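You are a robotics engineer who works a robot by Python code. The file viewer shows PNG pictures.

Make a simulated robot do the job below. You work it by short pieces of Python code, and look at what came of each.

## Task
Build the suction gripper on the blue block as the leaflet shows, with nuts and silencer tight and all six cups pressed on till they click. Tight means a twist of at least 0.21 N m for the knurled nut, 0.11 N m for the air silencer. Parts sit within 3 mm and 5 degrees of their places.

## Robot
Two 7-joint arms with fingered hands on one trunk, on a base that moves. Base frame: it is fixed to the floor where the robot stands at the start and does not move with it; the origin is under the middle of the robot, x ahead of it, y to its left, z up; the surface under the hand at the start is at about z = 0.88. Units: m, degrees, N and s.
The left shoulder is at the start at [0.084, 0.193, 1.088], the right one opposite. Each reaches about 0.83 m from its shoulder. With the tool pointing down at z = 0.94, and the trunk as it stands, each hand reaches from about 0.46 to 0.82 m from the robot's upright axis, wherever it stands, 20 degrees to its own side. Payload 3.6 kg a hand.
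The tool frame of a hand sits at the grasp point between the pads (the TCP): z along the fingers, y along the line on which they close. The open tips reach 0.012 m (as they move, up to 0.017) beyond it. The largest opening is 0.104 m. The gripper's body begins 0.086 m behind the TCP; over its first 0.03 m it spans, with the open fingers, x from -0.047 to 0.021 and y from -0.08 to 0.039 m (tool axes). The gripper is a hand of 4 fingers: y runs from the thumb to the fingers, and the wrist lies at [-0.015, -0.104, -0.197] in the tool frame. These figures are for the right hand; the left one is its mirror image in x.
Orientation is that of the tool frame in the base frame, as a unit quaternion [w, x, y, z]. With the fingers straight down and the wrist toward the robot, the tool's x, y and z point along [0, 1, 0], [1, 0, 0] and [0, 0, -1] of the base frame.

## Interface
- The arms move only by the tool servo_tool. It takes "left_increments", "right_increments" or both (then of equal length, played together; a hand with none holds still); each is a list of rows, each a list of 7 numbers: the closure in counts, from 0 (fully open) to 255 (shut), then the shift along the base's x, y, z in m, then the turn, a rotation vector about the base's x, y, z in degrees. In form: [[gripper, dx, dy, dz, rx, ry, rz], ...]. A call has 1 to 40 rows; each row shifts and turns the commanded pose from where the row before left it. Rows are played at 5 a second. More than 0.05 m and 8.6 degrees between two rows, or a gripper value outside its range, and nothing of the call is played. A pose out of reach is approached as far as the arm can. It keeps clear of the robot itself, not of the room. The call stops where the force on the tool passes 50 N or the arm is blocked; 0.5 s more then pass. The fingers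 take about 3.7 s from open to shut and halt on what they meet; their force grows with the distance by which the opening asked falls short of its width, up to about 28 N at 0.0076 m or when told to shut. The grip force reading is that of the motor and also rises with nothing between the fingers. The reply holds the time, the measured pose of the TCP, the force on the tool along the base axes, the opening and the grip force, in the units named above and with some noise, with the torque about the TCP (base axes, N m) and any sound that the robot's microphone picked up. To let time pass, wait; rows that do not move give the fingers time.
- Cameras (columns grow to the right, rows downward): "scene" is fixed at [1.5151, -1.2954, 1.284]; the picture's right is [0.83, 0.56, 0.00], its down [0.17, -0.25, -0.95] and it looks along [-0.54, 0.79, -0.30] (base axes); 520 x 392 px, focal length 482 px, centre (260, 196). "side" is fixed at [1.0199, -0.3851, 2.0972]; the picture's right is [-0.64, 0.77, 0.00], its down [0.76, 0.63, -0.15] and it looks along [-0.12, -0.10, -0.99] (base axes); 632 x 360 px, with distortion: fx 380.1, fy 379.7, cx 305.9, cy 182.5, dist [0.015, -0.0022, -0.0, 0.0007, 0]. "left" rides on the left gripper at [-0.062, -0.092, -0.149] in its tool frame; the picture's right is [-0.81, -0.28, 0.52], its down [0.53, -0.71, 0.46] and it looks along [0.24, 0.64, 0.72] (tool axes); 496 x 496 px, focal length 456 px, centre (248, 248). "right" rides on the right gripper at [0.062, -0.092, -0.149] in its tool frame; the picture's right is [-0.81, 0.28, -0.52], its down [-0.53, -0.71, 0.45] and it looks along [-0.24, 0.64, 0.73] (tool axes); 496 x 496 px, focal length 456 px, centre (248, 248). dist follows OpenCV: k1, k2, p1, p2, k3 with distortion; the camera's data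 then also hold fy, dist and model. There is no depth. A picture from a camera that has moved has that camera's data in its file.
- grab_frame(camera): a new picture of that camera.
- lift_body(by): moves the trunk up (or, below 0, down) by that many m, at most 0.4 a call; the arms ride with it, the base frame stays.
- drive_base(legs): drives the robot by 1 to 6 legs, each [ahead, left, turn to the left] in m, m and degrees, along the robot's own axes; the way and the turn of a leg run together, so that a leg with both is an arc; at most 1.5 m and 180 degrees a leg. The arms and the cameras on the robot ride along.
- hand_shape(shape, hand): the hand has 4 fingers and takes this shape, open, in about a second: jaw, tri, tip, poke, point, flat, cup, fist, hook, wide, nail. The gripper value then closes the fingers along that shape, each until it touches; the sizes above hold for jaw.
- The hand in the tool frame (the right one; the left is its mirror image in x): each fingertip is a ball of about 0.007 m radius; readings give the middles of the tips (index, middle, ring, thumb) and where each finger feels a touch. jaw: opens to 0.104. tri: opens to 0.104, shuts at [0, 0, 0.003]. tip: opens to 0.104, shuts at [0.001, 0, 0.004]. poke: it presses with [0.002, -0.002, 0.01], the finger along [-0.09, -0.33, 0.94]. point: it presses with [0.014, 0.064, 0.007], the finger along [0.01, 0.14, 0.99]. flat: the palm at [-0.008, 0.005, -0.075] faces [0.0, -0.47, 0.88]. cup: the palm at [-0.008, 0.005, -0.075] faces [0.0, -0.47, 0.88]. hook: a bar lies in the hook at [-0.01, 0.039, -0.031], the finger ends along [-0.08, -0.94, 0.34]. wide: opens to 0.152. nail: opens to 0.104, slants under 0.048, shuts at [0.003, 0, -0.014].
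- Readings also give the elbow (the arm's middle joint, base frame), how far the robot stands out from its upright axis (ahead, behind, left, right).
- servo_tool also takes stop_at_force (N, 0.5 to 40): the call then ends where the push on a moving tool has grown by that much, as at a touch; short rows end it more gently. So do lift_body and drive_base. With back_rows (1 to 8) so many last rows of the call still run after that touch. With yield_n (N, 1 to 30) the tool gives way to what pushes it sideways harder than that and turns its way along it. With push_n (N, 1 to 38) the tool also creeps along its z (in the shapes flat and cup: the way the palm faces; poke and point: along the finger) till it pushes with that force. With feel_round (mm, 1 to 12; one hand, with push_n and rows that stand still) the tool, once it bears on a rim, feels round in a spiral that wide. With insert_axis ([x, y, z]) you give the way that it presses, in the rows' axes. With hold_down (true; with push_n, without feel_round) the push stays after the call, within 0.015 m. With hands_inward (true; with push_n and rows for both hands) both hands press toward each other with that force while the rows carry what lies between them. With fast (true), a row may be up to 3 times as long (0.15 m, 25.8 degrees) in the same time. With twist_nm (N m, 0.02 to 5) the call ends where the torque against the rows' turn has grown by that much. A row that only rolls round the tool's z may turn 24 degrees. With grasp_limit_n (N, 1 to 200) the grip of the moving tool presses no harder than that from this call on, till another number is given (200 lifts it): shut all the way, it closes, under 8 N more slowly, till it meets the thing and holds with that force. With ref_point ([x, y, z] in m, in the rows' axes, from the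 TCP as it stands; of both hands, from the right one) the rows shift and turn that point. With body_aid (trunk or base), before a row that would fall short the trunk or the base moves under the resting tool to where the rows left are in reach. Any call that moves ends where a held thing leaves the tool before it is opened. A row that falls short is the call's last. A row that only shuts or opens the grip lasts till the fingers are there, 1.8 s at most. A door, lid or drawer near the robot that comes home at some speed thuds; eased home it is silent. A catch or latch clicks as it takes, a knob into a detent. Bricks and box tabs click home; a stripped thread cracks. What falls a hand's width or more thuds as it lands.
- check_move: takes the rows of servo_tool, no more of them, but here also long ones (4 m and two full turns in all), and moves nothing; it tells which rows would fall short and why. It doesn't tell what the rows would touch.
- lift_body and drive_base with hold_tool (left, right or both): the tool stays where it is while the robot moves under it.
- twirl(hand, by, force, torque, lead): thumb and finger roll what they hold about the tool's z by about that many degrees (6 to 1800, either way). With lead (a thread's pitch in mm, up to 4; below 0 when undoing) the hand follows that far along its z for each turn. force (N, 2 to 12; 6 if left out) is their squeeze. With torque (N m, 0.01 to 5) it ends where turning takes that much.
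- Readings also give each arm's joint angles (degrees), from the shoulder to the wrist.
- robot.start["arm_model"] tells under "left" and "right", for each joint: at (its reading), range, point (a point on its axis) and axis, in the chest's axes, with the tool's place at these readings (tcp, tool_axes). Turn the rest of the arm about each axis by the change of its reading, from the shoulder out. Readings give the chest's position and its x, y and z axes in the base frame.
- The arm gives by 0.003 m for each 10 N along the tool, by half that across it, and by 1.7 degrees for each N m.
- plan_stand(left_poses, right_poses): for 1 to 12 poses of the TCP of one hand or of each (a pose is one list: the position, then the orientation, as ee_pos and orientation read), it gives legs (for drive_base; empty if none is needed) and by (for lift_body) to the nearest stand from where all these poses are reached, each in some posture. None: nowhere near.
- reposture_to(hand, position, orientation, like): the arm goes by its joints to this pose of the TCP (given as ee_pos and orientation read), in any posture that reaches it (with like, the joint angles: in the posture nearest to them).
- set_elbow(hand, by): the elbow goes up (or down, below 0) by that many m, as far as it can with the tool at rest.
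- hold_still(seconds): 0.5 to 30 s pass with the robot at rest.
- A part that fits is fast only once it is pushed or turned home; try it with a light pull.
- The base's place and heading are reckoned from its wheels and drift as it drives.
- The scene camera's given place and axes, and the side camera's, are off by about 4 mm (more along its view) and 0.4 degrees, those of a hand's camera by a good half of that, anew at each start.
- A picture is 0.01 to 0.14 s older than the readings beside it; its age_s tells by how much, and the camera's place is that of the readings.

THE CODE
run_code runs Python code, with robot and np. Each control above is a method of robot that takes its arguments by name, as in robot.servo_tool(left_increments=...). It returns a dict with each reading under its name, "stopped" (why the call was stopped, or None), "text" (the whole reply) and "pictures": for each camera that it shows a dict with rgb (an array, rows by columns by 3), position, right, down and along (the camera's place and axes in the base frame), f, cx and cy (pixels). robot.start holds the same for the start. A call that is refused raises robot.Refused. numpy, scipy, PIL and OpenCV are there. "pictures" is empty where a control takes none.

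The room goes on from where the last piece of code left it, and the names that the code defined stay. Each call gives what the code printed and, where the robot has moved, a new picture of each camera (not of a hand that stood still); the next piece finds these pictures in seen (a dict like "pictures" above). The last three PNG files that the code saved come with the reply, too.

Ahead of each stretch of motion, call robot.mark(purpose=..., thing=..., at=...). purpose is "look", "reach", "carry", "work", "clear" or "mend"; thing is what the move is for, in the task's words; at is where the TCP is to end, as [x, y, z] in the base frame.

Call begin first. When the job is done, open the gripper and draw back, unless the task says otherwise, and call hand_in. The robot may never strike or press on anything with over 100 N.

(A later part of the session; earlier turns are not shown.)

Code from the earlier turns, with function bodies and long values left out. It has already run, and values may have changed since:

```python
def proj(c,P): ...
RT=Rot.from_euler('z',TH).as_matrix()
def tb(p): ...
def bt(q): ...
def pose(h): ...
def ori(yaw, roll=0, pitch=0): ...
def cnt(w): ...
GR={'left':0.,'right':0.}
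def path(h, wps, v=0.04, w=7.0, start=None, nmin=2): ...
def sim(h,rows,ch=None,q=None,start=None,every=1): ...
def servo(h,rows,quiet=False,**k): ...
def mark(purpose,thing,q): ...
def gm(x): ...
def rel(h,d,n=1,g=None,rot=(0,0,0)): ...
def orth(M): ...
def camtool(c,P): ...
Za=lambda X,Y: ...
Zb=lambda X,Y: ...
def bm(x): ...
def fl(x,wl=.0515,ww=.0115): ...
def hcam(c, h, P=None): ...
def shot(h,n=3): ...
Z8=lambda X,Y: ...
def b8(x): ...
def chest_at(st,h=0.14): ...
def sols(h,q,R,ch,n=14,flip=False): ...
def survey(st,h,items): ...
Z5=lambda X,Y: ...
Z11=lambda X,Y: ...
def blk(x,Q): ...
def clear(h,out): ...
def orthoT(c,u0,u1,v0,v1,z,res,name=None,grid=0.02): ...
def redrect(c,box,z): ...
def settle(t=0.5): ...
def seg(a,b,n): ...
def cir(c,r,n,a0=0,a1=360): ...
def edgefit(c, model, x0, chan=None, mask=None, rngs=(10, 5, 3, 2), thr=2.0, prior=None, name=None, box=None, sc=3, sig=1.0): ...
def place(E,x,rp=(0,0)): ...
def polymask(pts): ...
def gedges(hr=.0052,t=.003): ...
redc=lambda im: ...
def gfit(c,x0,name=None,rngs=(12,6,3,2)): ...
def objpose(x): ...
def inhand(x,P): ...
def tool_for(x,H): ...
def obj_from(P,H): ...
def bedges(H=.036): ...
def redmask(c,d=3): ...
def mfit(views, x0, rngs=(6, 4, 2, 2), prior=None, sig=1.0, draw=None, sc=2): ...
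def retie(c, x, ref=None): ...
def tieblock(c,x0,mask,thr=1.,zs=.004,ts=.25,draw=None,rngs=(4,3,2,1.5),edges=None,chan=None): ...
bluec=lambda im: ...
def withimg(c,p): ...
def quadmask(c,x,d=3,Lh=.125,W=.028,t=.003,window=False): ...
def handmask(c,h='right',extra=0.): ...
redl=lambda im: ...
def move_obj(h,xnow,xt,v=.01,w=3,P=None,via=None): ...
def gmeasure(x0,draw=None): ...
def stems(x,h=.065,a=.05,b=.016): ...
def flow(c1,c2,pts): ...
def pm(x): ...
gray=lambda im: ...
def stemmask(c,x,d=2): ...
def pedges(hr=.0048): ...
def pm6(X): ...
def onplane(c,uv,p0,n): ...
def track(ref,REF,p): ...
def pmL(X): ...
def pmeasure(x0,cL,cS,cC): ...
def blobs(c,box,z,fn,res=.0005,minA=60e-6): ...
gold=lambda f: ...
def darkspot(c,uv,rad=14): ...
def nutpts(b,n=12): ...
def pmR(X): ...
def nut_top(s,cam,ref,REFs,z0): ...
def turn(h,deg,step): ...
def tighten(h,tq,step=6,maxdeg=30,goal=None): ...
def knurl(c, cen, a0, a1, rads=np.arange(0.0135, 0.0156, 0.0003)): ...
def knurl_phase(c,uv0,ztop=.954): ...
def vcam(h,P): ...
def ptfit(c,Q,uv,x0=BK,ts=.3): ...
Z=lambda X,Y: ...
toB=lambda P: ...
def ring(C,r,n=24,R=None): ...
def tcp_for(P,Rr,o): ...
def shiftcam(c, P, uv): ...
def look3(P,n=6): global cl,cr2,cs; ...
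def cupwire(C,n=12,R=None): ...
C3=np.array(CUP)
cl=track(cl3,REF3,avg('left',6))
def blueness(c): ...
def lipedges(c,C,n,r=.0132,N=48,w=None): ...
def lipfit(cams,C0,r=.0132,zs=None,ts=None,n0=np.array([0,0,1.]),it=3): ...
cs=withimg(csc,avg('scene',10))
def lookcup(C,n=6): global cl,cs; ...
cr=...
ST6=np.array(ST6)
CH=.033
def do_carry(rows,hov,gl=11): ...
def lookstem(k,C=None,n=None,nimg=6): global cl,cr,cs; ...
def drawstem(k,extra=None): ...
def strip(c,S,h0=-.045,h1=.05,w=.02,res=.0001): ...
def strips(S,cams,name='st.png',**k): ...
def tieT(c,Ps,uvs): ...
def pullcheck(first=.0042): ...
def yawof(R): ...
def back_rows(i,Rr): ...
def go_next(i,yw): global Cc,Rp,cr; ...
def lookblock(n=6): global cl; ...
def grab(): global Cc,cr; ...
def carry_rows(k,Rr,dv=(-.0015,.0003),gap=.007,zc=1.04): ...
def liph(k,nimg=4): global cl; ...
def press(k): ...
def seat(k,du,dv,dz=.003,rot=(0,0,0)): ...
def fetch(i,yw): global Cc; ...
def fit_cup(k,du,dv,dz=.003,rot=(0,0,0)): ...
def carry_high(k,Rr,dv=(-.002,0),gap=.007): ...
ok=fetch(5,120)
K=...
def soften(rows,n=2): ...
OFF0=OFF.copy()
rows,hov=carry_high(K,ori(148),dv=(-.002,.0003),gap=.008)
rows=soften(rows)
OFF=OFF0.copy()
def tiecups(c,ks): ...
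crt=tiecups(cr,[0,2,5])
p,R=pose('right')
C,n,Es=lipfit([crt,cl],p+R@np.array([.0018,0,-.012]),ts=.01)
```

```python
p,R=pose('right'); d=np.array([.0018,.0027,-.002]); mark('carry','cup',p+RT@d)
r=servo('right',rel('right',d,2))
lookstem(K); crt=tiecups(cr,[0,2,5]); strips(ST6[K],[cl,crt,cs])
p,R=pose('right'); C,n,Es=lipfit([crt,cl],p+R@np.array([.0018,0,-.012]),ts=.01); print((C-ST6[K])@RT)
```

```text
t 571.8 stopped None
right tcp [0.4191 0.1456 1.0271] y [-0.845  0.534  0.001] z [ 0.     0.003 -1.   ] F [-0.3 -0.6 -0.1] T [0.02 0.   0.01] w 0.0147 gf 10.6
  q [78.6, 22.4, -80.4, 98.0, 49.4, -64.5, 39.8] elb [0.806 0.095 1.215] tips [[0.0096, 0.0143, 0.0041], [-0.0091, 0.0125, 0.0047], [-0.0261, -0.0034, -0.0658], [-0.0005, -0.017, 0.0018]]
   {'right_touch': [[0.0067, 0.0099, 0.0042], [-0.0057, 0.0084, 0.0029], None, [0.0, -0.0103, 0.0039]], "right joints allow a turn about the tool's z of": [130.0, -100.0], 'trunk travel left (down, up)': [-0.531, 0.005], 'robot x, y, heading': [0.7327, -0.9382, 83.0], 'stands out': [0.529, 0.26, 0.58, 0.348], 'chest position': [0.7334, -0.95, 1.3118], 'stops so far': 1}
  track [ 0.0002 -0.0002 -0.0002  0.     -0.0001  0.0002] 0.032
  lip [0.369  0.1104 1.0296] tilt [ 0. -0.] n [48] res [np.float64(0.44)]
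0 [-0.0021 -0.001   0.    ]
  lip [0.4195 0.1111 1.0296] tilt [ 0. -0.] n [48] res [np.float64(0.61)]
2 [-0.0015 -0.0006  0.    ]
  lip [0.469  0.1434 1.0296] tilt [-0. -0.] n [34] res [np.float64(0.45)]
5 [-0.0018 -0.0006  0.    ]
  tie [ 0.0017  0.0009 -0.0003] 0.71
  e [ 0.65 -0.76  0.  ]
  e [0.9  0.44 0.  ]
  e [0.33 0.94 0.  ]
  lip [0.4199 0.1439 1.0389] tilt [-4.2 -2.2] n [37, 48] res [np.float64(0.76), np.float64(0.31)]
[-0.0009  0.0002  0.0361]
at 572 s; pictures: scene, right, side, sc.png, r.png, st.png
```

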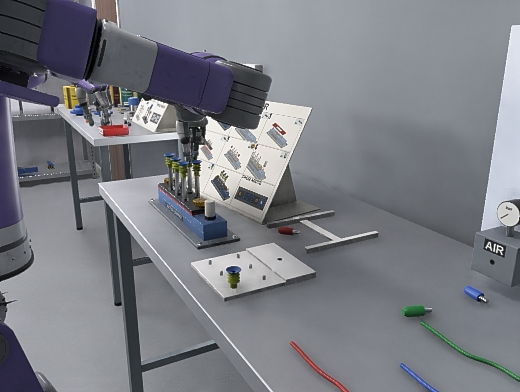

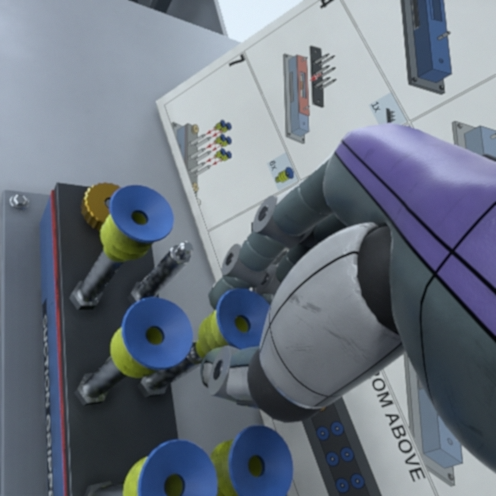

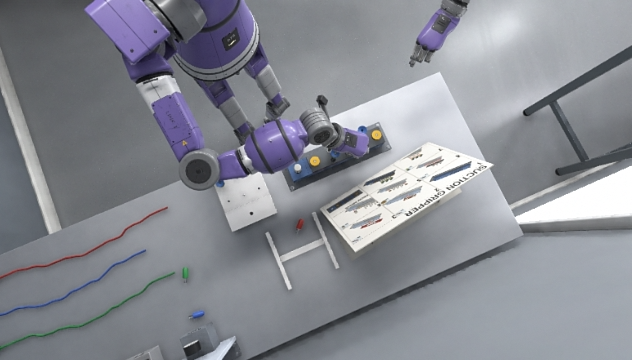

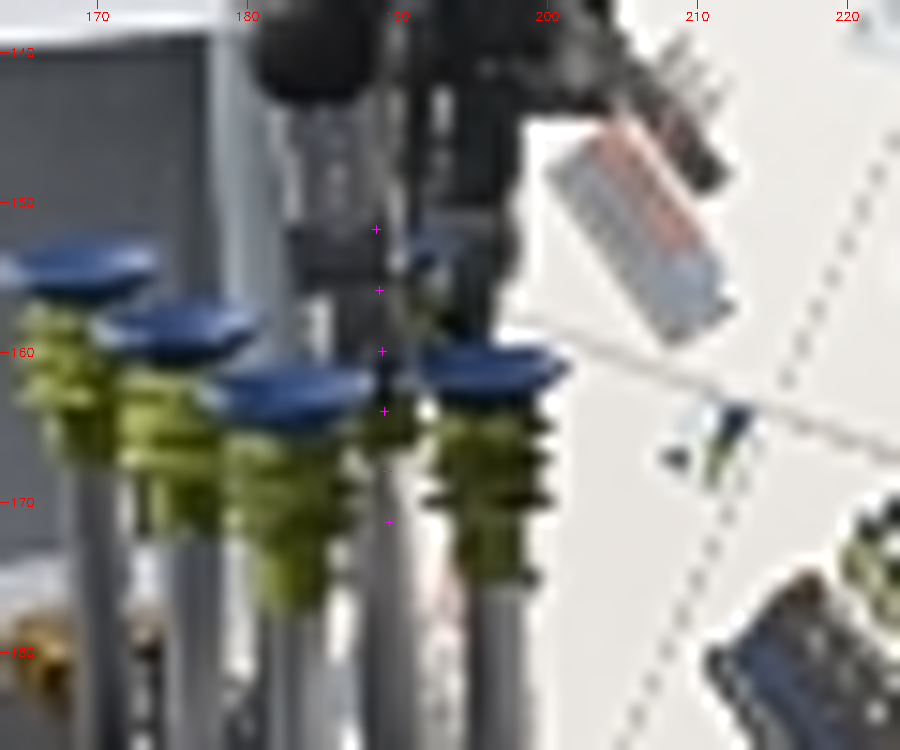

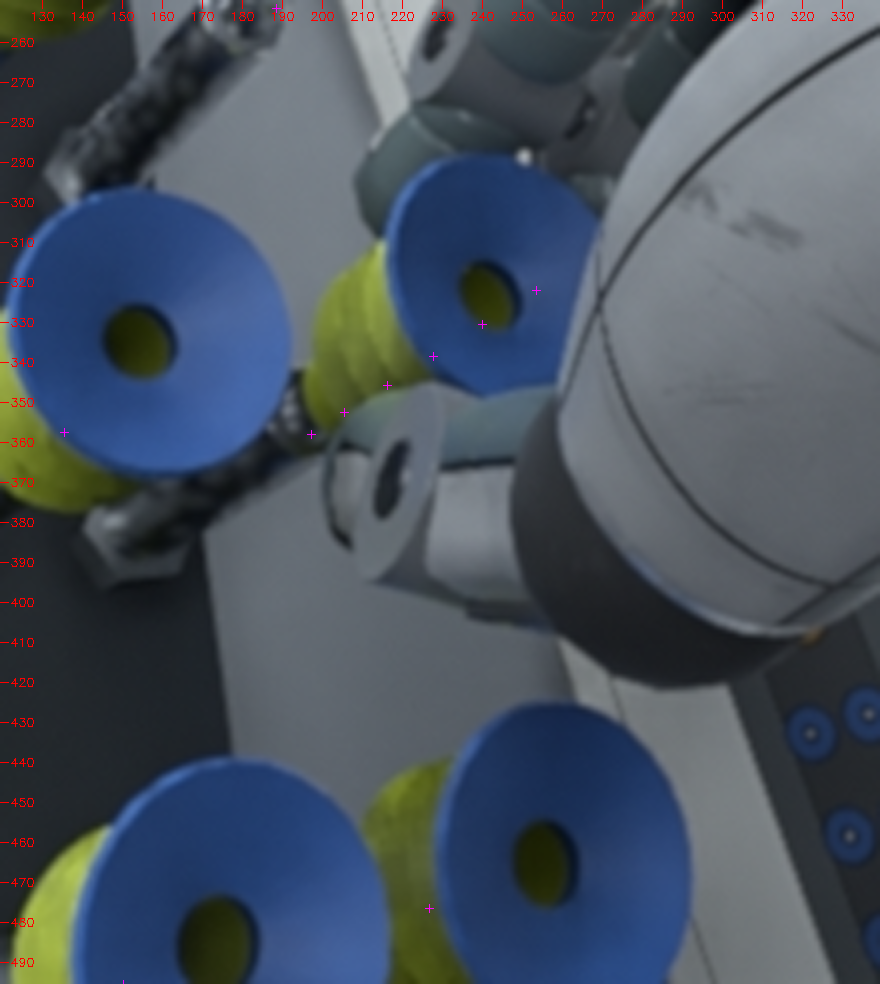

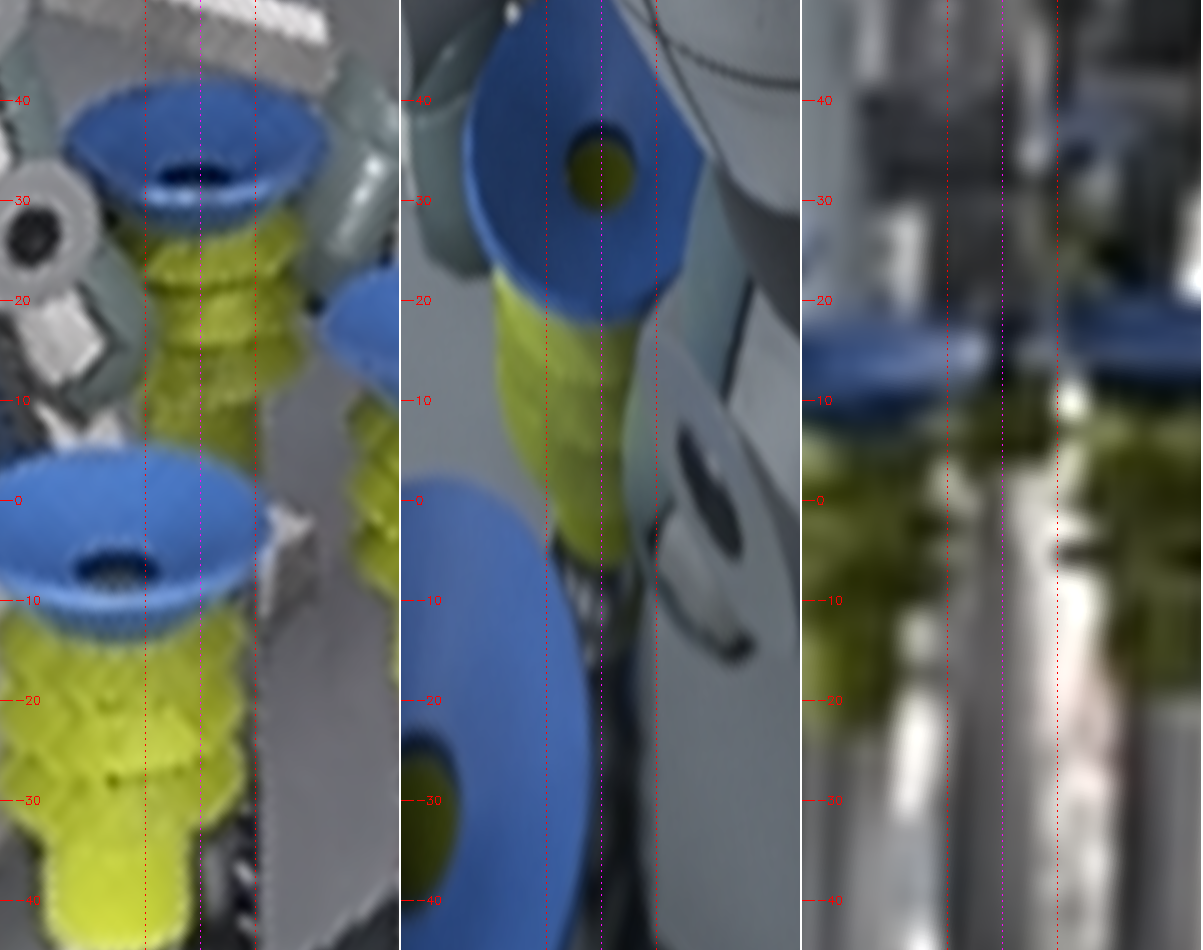

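```python
fit_cup(K,-.0001,-.0006,dz=.001)
```

```text
t 574.5 stopped stopped in row 11 (right hand): the force on the tool changed by as much as was asked; the commanded pose now lies on the row's line, as far along as the tool got
right tcp [0.4198 0.1454 1.019 ] y [-0.845  0.534 -0.001] z [ 0.001  0.001 -1.   ] F [ 0.1 -0.2  1. ] T [ 0.   -0.03 -0.04] w 0.0151 gf 10.7
  q [77.7, 22.3, -80.7, 97.7, 48.4, -63.9, 39.9] elb [0.803 0.09  1.205] tips [[0.0091, 0.0133, 0.0026], [-0.0091, 0.0125, 0.0047], [-0.0261, -0.0034, -0.0658], [-0.0002, -0.0161, 0.0029]]
   {'right_touch': [[0.0068, 0.01, 0.0031], [-0.0056, 0.0076, 0.0045], None, [0.0009, -0.0119, 0.0024]], "right joints allow a turn about the tool's z of": [130.0, -100.0], 'trunk travel left (down, up)': [-0.531, 0.005], 'robot x, y, heading': [0.7327, -0.9382, 83.0], 'stands out': [0.528, 0.26, 0.58, 0.348], 'chest position': [0.7334, -0.9501, 1.3118], 'stops so far': 1, 'stopped in row 11 (right hand)': "the force on the tool changed by as much as was asked; the commanded pose now lies on the row's line, as far along as the tool got"}
sank 0.008099999999999996
  track [ 0.0003 -0.0003 -0.0004 -0.0003 -0.0004  0.0001] 0.043
  lip [0.4266 0.1473 1.0273] tilt [-4.9 -2.8] n [44] res [np.float64(0.32)]
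  lip height over barb top 0.0274, side 0.0010
t 575.9 stopped None
right tcp [0.4202 0.1464 1.0178] y [-0.846  0.533  0.001] z [ 0.     0.003 -1.   ] F [-0.2 -0.  12. ] T [-0.05 -0.01  0.02] w 0.0156 gf 16.0
  q [77.3, 22.2, -80.7, 97.2, 48.3, -63.5, 39.6] elb [0.804 0.086 1.207] tips [[0.008, 0.0131, 0.004], [-0.0096, 0.0115, 0.0024], [-0.0261, -0.0034, -0.0658], [-0.0002, -0.0161, 0.0029]]
   {'left_mean force': [-0.19, -0.12, 0.11], 'right_mean force': [0.05, -0.51, 9.18], 'right_touch': [[0.0059, 0.0092, 0.0044], [-0.0053, 0.0083, 0.0059], None, [-0.0005, -0.0101, 0.0043]], "right joints allow a turn about the tool's z of": [130.0, -100.0], 'trunk travel left (down, up)': [-0.531, 0.005], 'robot x, y, heading': [0.7326, -0.9382, 83.0], 'stands out': [0.528, 0.26, 0.58, 0.347], 'chest position': [0.7316, -0.9517, 1.311], 'heard': 'snap', 'stops so far': 1}
sank 0.0011999999999998678 heard snap
  up 0.0084 F -2.14 [-1.5, -1.7, -3.0] z 1.0195 None
  track [-0.0003  0.0001  0.0009 -0.0001  0.0001 -0.0005] 0.038
  lip [0.4222 0.1444 1.0284] tilt [-5.1 -2.7] n [44] res [np.float64(0.29)]
  lip height over barb top 0.0262, side 0.0003
  track [-0.0003  0.0001  0.0009 -0.0001  0.0001 -0.0005] 0.038
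  e [ 0.64 -0.76  0.  ]
  e [0.91 0.42 0.  ]
  e [0.33 0.94 0.  ]
HOLDS
at 577 s; pictures: scene, right, side, sc.png, r.png, st.png
```

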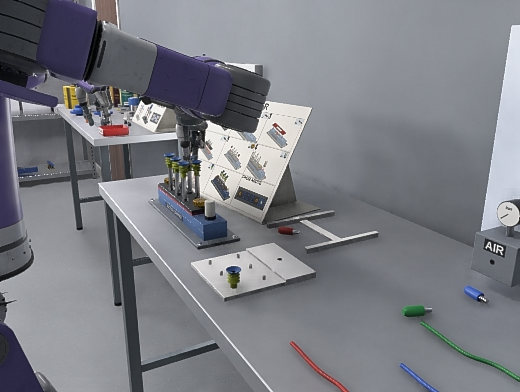

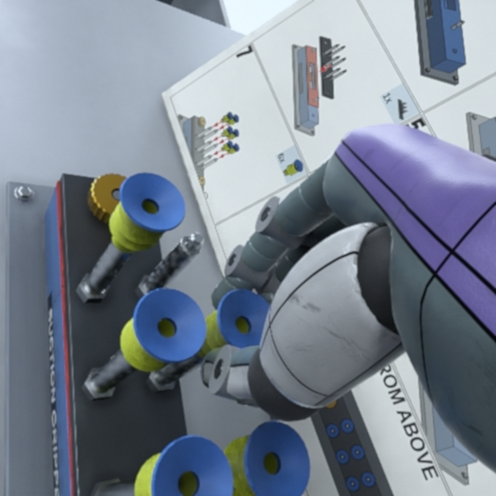

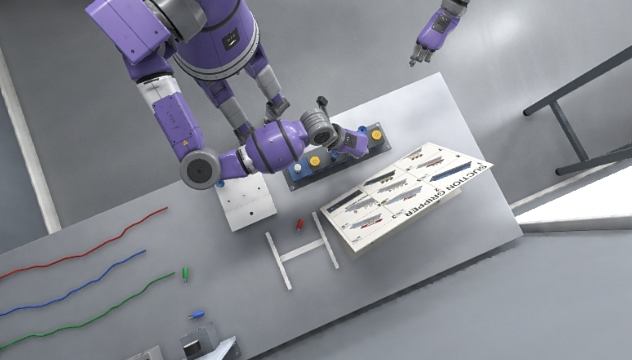

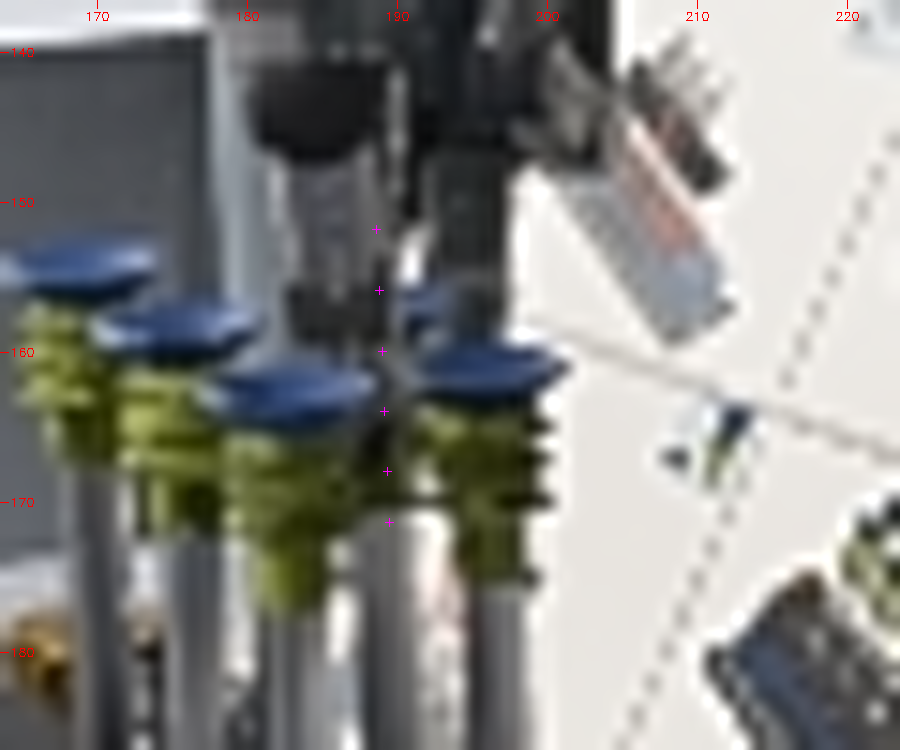

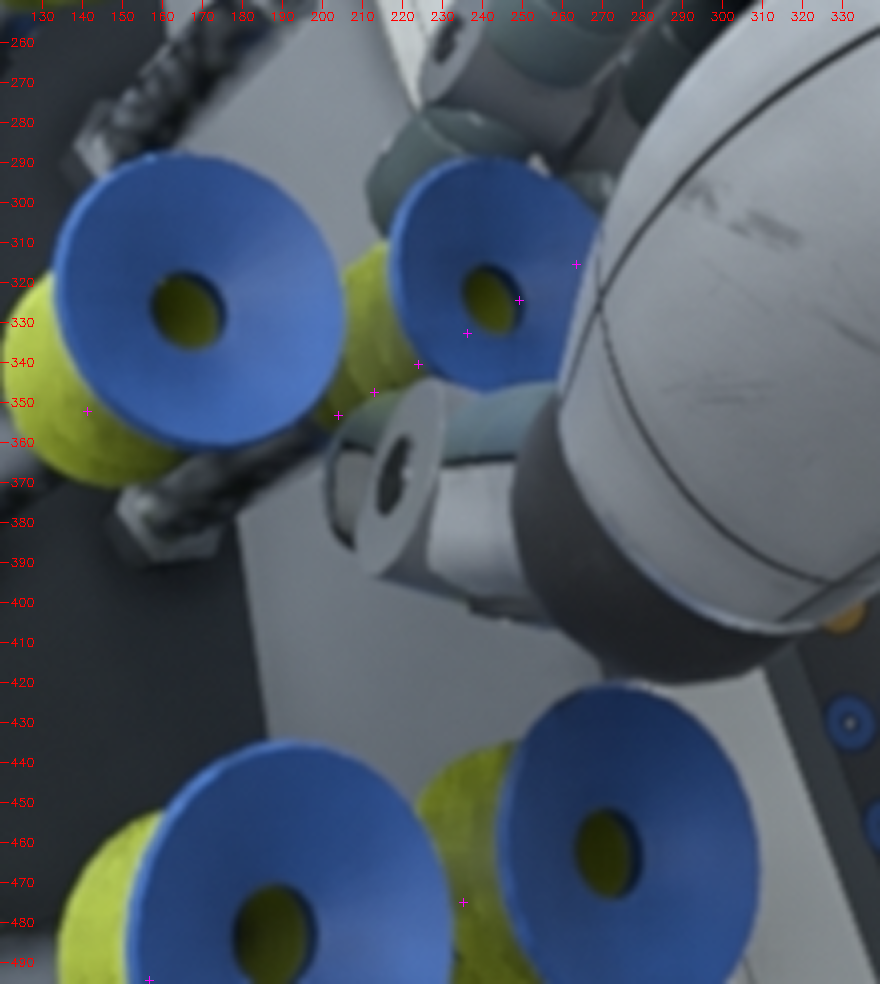

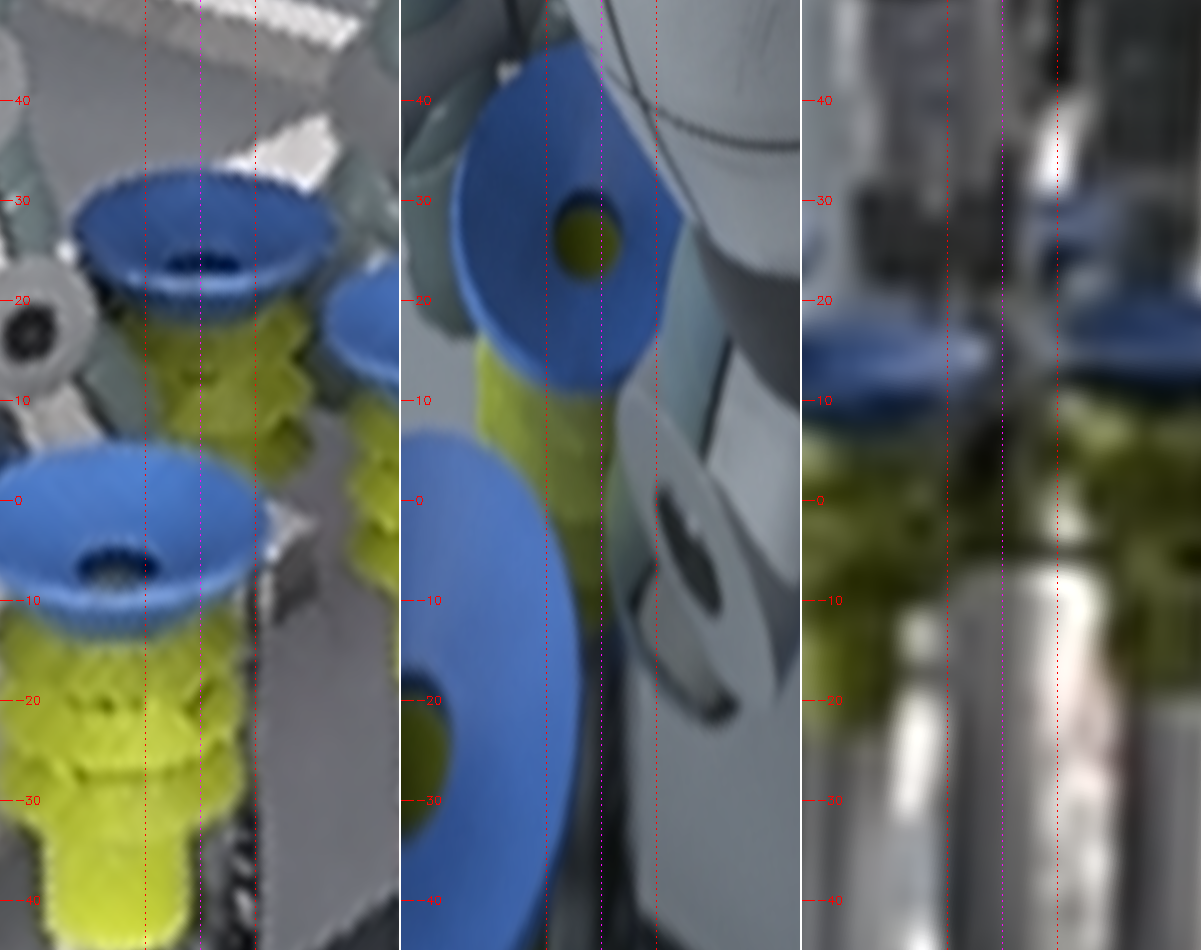

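```python
def back_rows(i,Rr):
    p,R=pose('right'); b=tb(p); c=tb(C3[i]); tg=bt([c[0]+.001,c[1],.942]); y0=yawof(R)
    g0=GR['right']; GR['right']=cnt(.036)
    rows=rel('right',[0,0,.006],1)+rel('right',[0,0,.022],2)
    wps=[(bt([b[0]+.012,b[1],1.06]),R),(bt([.53,.138,1.054]),None),(bt([.66,.122,1.0]),ori(y0-4)),(bt([c[0]-.03,c[1]+.012,.955]),ori(yawof(Rr)+3)),(tg,Rr)]
    rows+=path('right',wps,v=.03,start=(p+[0,0,.028],R)); GR['right']=g0
    return rows,tg
rows,tg=back_rows(2,ori(125)); o=sim('right',rows+rel('right',[0,0,-.031],2),every=2); t=robot.check_move(right_increments=rows+rel('right',[0,0,-.031],2))['text']; print(t)
if t.startswith('every'):
    ok=fetch(2,125); print(ok)
    if ok:
        K=1; rows,hov=carry_high(K,ori(148),dv=(-.0015,.0012)); o=sim('right',rows,every=2); print(clear('right',o),robot.check_move(right_increments=rows)['text'])
    lookblock()
```

```text
0 tcp [0.419 0.146 1.026] elb [0.804 0.09  1.211] wr [0.515 0.103 1.223] [ 78.  22. -80.  98.  49. -65.  39.] 0.0001
2 tcp [0.419 0.146 1.047] elb [0.803 0.093 1.222] wr [0.515 0.103 1.245] [ 80.  22. -79.  99.  51. -67.  39.] 0.0002
4 tcp [0.445 0.146 1.06 ] elb [0.829 0.095 1.228] wr [0.541 0.103 1.257] [ 81.  27. -78. 104.  53. -68.  39.] 0.0
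6 tcp [0.504 0.141 1.056] elb [0.888 0.086 1.228] wr [0.6   0.098 1.254] [ 79.  38. -77. 114.  54. -67.  39.] 0.0
8 tcp [0.56  0.135 1.047] elb [0.943 0.066 1.229] wr [0.655 0.091 1.244] [ 76.  48. -77. 122.  54. -64.  38.] 0.0
10 tcp [0.613 0.129 1.022] elb [0.993 0.037 1.23 ] wr [0.707 0.082 1.22 ] [ 71.  58. -78. 127.  51. -59.  37.] 0.0
12 tcp [0.665 0.121 0.998] elb [1.035 0.003 1.239] wr [0.757 0.071 1.195] [ 66.  68. -79. 130.  48. -52.  37.] 0.0
14 tcp [0.718 0.108 0.981] elb [ 1.07  -0.035  1.257] wr [0.804 0.048 1.178] [ 61.  78. -80. 134.  40. -47.  44.] 0.0
16 tcp [0.77  0.091 0.964] elb [ 1.095 -0.071  1.283] wr [0.85  0.022 1.161] [ 55.  88. -82. 137.  30. -40.  53.] 0.0001
18 tcp [0.816 0.075 0.946] elb [ 1.108 -0.098  1.308] wr [ 0.89  -0.001  1.143] [ 50.  95. -87. 137.  17. -34.  65.] 0.0001
20 tcp [0.825 0.071 0.926] elb [ 1.107 -0.096  1.302] wr [ 0.898 -0.006  1.124] [ 49.  94. -90. 134.   9. -32.  71.] 0.0
21 tcp [0.825 0.071 0.911] elb [ 1.104 -0.09   1.293] wr [ 0.898 -0.006  1.108] [ 48.  91. -91. 132.   5. -32.  74.] 0.0
every row is in reach
right fingertips at the last pose, as now bent (base frame): [[1.053, -0.699, 0.907], [1.07, -0.699, 0.908], [1.089, -0.712, 0.977], [1.065, -0.728, 0.908]]
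0.0353 [0.4, -0.7, 0.3] None
t 582.9 stopped None
right tcp [0.8272 0.0695 0.9406] y [-0.578  0.816  0.002] z [ 0.001  0.003 -1.   ] F [0.9 1.  0. ] T [-0.01 -0.02  0.04] w 0.0355 gf 0.1
  q [46.2, 96.0, -85.3, 136.6, 12.1, -31.9, 68.7] elb [ 1.11  -0.104  1.313] tips [[0.0082, 0.0257, 0.0041], [-0.009, 0.0248, 0.0043], [-0.025, -0.0069, -0.0562], [-0.0003, -0.0259, 0.0035]]
   {"right joints allow a turn about the tool's z of": [110.0, -10.0], 'trunk travel left (down, up)': [-0.531, 0.006], 'robot x, y, heading': [0.7326, -0.9382, 83.0], 'stands out': [0.459, 0.26, 0.58, 0.572], 'chest position': [0.7326, -0.9508, 1.3128], 'stops so far': 1}
  lip [0.8255 0.0708 0.9237] tilt [-0.  0.] n [48] res [np.float64(0.24)]
[ 0.0012 -0.0003 -0.0017]
  lip [0.8239 0.0703 0.9237] tilt [ 0. -0.] n [37] res [np.float64(0.26)]
in tool [ 0.002  -0.0021 -0.0127] d [-0.0002 -0.0025  0.    ] None
t 586.0 stopped None
right tcp [0.8243 0.071  0.9118] y [-0.57   0.822  0.002] z [ 0.001  0.003 -1.   ] F [-0.7 -0.4  0.6] T [ 0.   -0.02  0.  ] w 0.0141 gf 5.4
  q [44.6, 91.5, -87.5, 132.5, 5.2, -32.1, 73.9] elb [ 1.103 -0.09   1.294] tips [[0.0089, 0.0128, 0.0041], [-0.0087, 0.0124, 0.0041], [-0.025, -0.0068, -0.0619], [-0.0011, -0.018, 0.0033]]
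   {'left_mean force': [0.72, -0.14, -0.08], 'right_mean force': [-0.1, 0.0, 0.27], 'right_touch': [[0.0073, 0.0085, 0.0042], [-0.0051, 0.0093, 0.0045], None, [0.0004, -0.011, 0.0036]], "right joints allow a turn about the tool's z of": [120.0, -10.0], 'trunk travel left (down, up)': [-0.531, 0.006], 'robot x, y, heading': [0.7326, -0.9382, 83.0], 'stands out': [0.459, 0.26, 0.58, 0.571], 'chest position': [0.7329, -0.9505, 1.312], 'stops so far': 1}
True
0 tcp [0.824 0.071 0.916] elb [ 1.105 -0.091  1.295] wr [ 0.896 -0.007  1.113] [ 45.  92. -87. 133.   6. -33.  74.] 0.0001
2 tcp [0.824 0.071 0.936] elb [ 1.108 -0.098  1.308] wr [ 0.896 -0.007  1.133] [ 46.  95. -85. 136.  11. -33.  70.] 0.0
4 tcp [0.784 0.083 0.963] elb [ 1.101 -0.082  1.293] wr [0.863 0.013 1.16 ] [ 49.  91. -79. 138.  27. -38.  55.] 0.0
6 tcp [0.733 0.096 0.985] elb [ 1.082 -0.05   1.263] wr [0.816 0.031 1.182] [ 54.  82. -74. 138.  37. -48.  48.] 0.0
8 tcp [0.68  0.109 1.004] elb [ 1.048 -0.012  1.236] wr [0.767 0.05  1.201] [ 59.  71. -72. 135.  43. -56.  43.] 0.0
10 tcp [0.627 0.123 1.025] elb [1.005 0.025 1.22 ] wr [0.719 0.07  1.222] [ 65.  60. -71. 130.  49. -63.  40.] 0.0
12 tcp [0.576 0.141 1.049] elb [0.956 0.056 1.216] wr [0.67  0.093 1.246] [ 71.  50. -70. 123.  53. -67.  36.] 0.0
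14 tcp [0.523 0.148 1.06 ] elb [0.904 0.078 1.215] wr [0.619 0.105 1.258] [ 74.  40. -71. 115.  55. -69.  34.] 0.0
16 tcp [0.464 0.148 1.063] elb [0.846 0.089 1.212] wr [0.561 0.105 1.26 ] [ 77.  29. -72. 107.  52. -71.  36.] 0.0
18 tcp [0.406 0.147 1.064] elb [0.788 0.09  1.214] wr [0.503 0.105 1.261] [ 78.  19. -74.  96.  51. -71.  36.] 0.0
20 tcp [0.37  0.146 1.041] elb [0.753 0.082 1.206] wr [0.466 0.103 1.238] [ 77.  13. -76.  88.  48. -68.  36.] 0.0
21 tcp [0.37  0.145 1.029] elb [0.754 0.08  1.2  ] wr [0.466 0.102 1.226] [ 76.  12. -76.  88.  47. -67.  36.] 0.0002
(np.float64(0.128), 21, 'knuck') every row is in reach
right fingertips at the last pose, as now bent (base frame): [[0.675, -0.433, 1.024], [0.69, -0.424, 1.024], [0.714, -0.432, 1.09], [0.698, -0.454, 1.025]]
  track [ 0.0001 -0.0002  0.0001 -0.0001  0.0002 -0.0001] 0.041
at 586 s; pictures: scene, right, side, r.png, l.png
```

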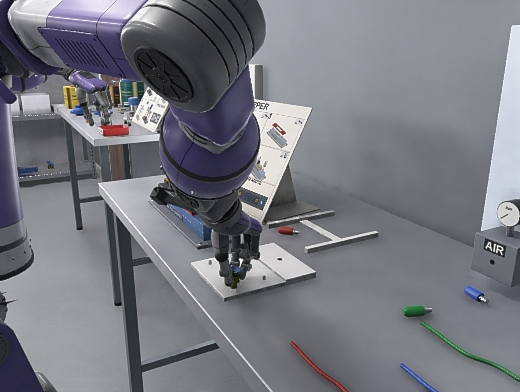

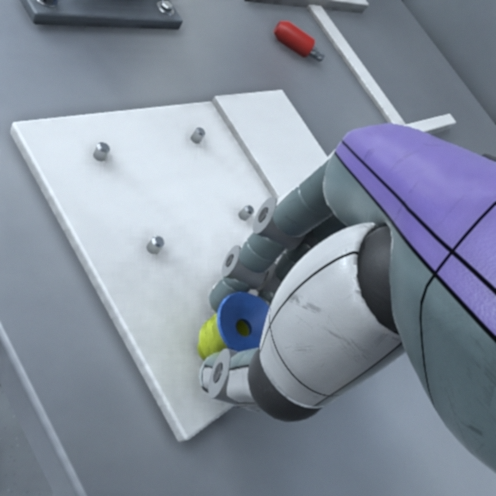

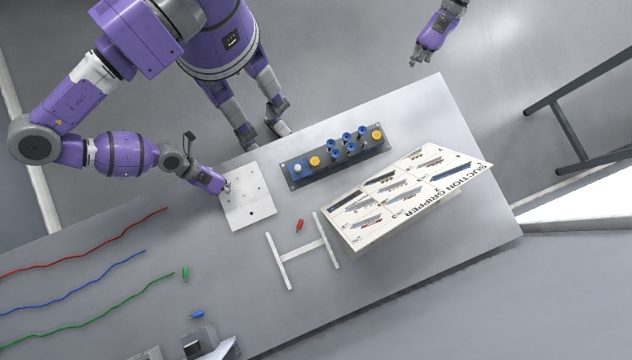

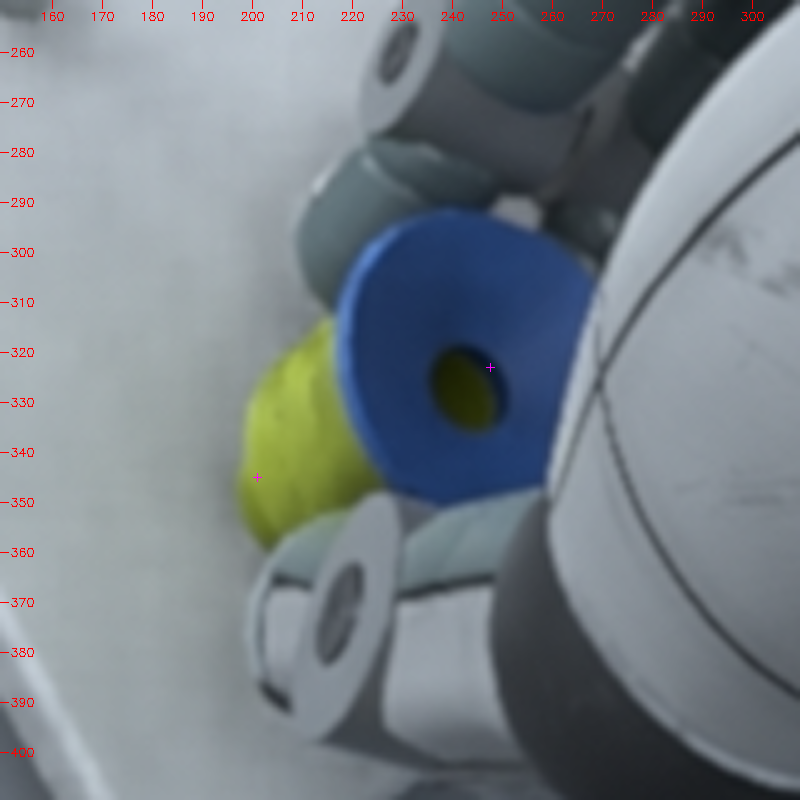

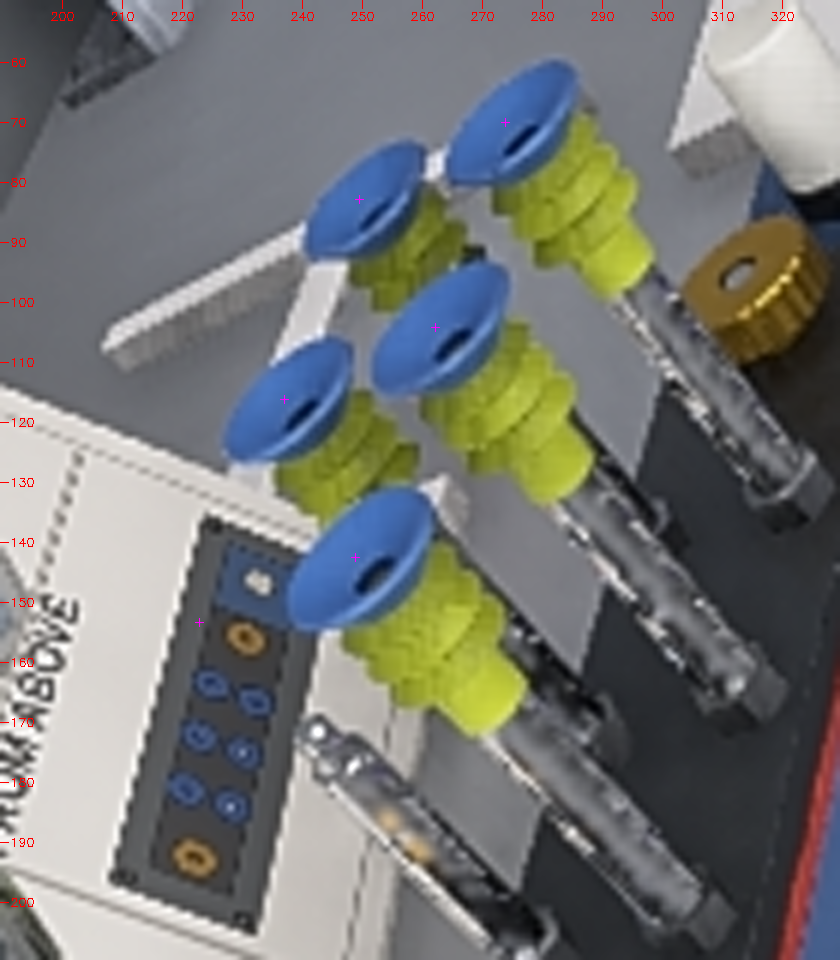

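```python
OFF=np.array([.0015,-.0013,-.0125])
rows,hov=carry_high(K,ori(148),dv=(-.0012,.001),gap=.007); rows=soften(rows); print(tb(hov))
if do_carry(rows,hov):
    lookstem(K); crt=tiecups(cr,[0,2,3]); strips(ST6[K],[cl,crt,cs]); lookblock(3)
    p,R=pose('right'); C,n,Es=lipfit([crt,cl],p+R@OFF,ts=.01); print((C-ST6[K])@RT)
```

```text
[0.3693 0.1464 1.0303]
[0.2, 0.0, -0.4] 0.0143 None
t 591.7 stopped None
right tcp [0.369  0.1463 1.0296] y [-0.846  0.533 -0.003] z [ 0.001 -0.004 -1.   ] F [-0.  -0.8  0. ] T [-0.01  0.02  0.02] w 0.0144 gf 11.1
  q [78.5, 13.0, -78.5, 87.8, 48.9, -65.4, 37.5] elb [0.755 0.087 1.209] tips [[0.0077, 0.0131, 0.0037], [-0.0092, 0.0108, 0.0035], [-0.0249, -0.0055, -0.0649], [0.0, -0.0158, 0.0033]]
   {'right_touch': [[0.007, 0.0095, 0.0031], [-0.0063, 0.0089, 0.0041], None, [-0.0002, -0.0108, 0.0028]], "right joints allow a turn about the tool's z of": [100.0, -80.0], 'trunk travel left (down, up)': [-0.531, 0.006], 'robot x, y, heading': [0.7327, -0.9382, 83.0], 'stands out': [0.545, 0.26, 0.58, 0.3], 'chest position': [0.7332, -0.9493, 1.311], 'stops so far': 1}
  track [ 0.0001 -0.0002 -0.0002 -0.0001 -0.0002  0.0002] 0.029
  lip [0.3688 0.1118 1.0296] tilt [ 0. -0.] n [47] res [np.float64(0.39)]
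0 [-0.0022  0.0004  0.    ]
  lip [0.4186 0.1122 1.0296] tilt [-0. -0.] n [27] res [np.float64(0.5)]
2 [-0.0024  0.0005  0.    ]
  lip [0.4186 0.144  1.0296] tilt [-0. -0.] n [34] res [np.float64(0.32)]
3 [-0.0022  0.0003  0.    ]
  tie [ 0.0023 -0.0006  0.0003] 0.32
  e [ 0.71 -0.71  0.  ]
  e [0.9  0.44 0.  ]
  e [0.32 0.95 0.  ]
  track [ 0.0001 -0.0002 -0.0002 -0.0001 -0.0002  0.0002] 0.029
  lip [0.371  0.1441 1.0415] tilt [-5.1 -2.6] n [36, 48] res [np.float64(0.9), np.float64(0.3)]
[0.0002 0.0007 0.0387]
at 592 s; pictures: scene, right, side, r.png, st.png, l.png
```

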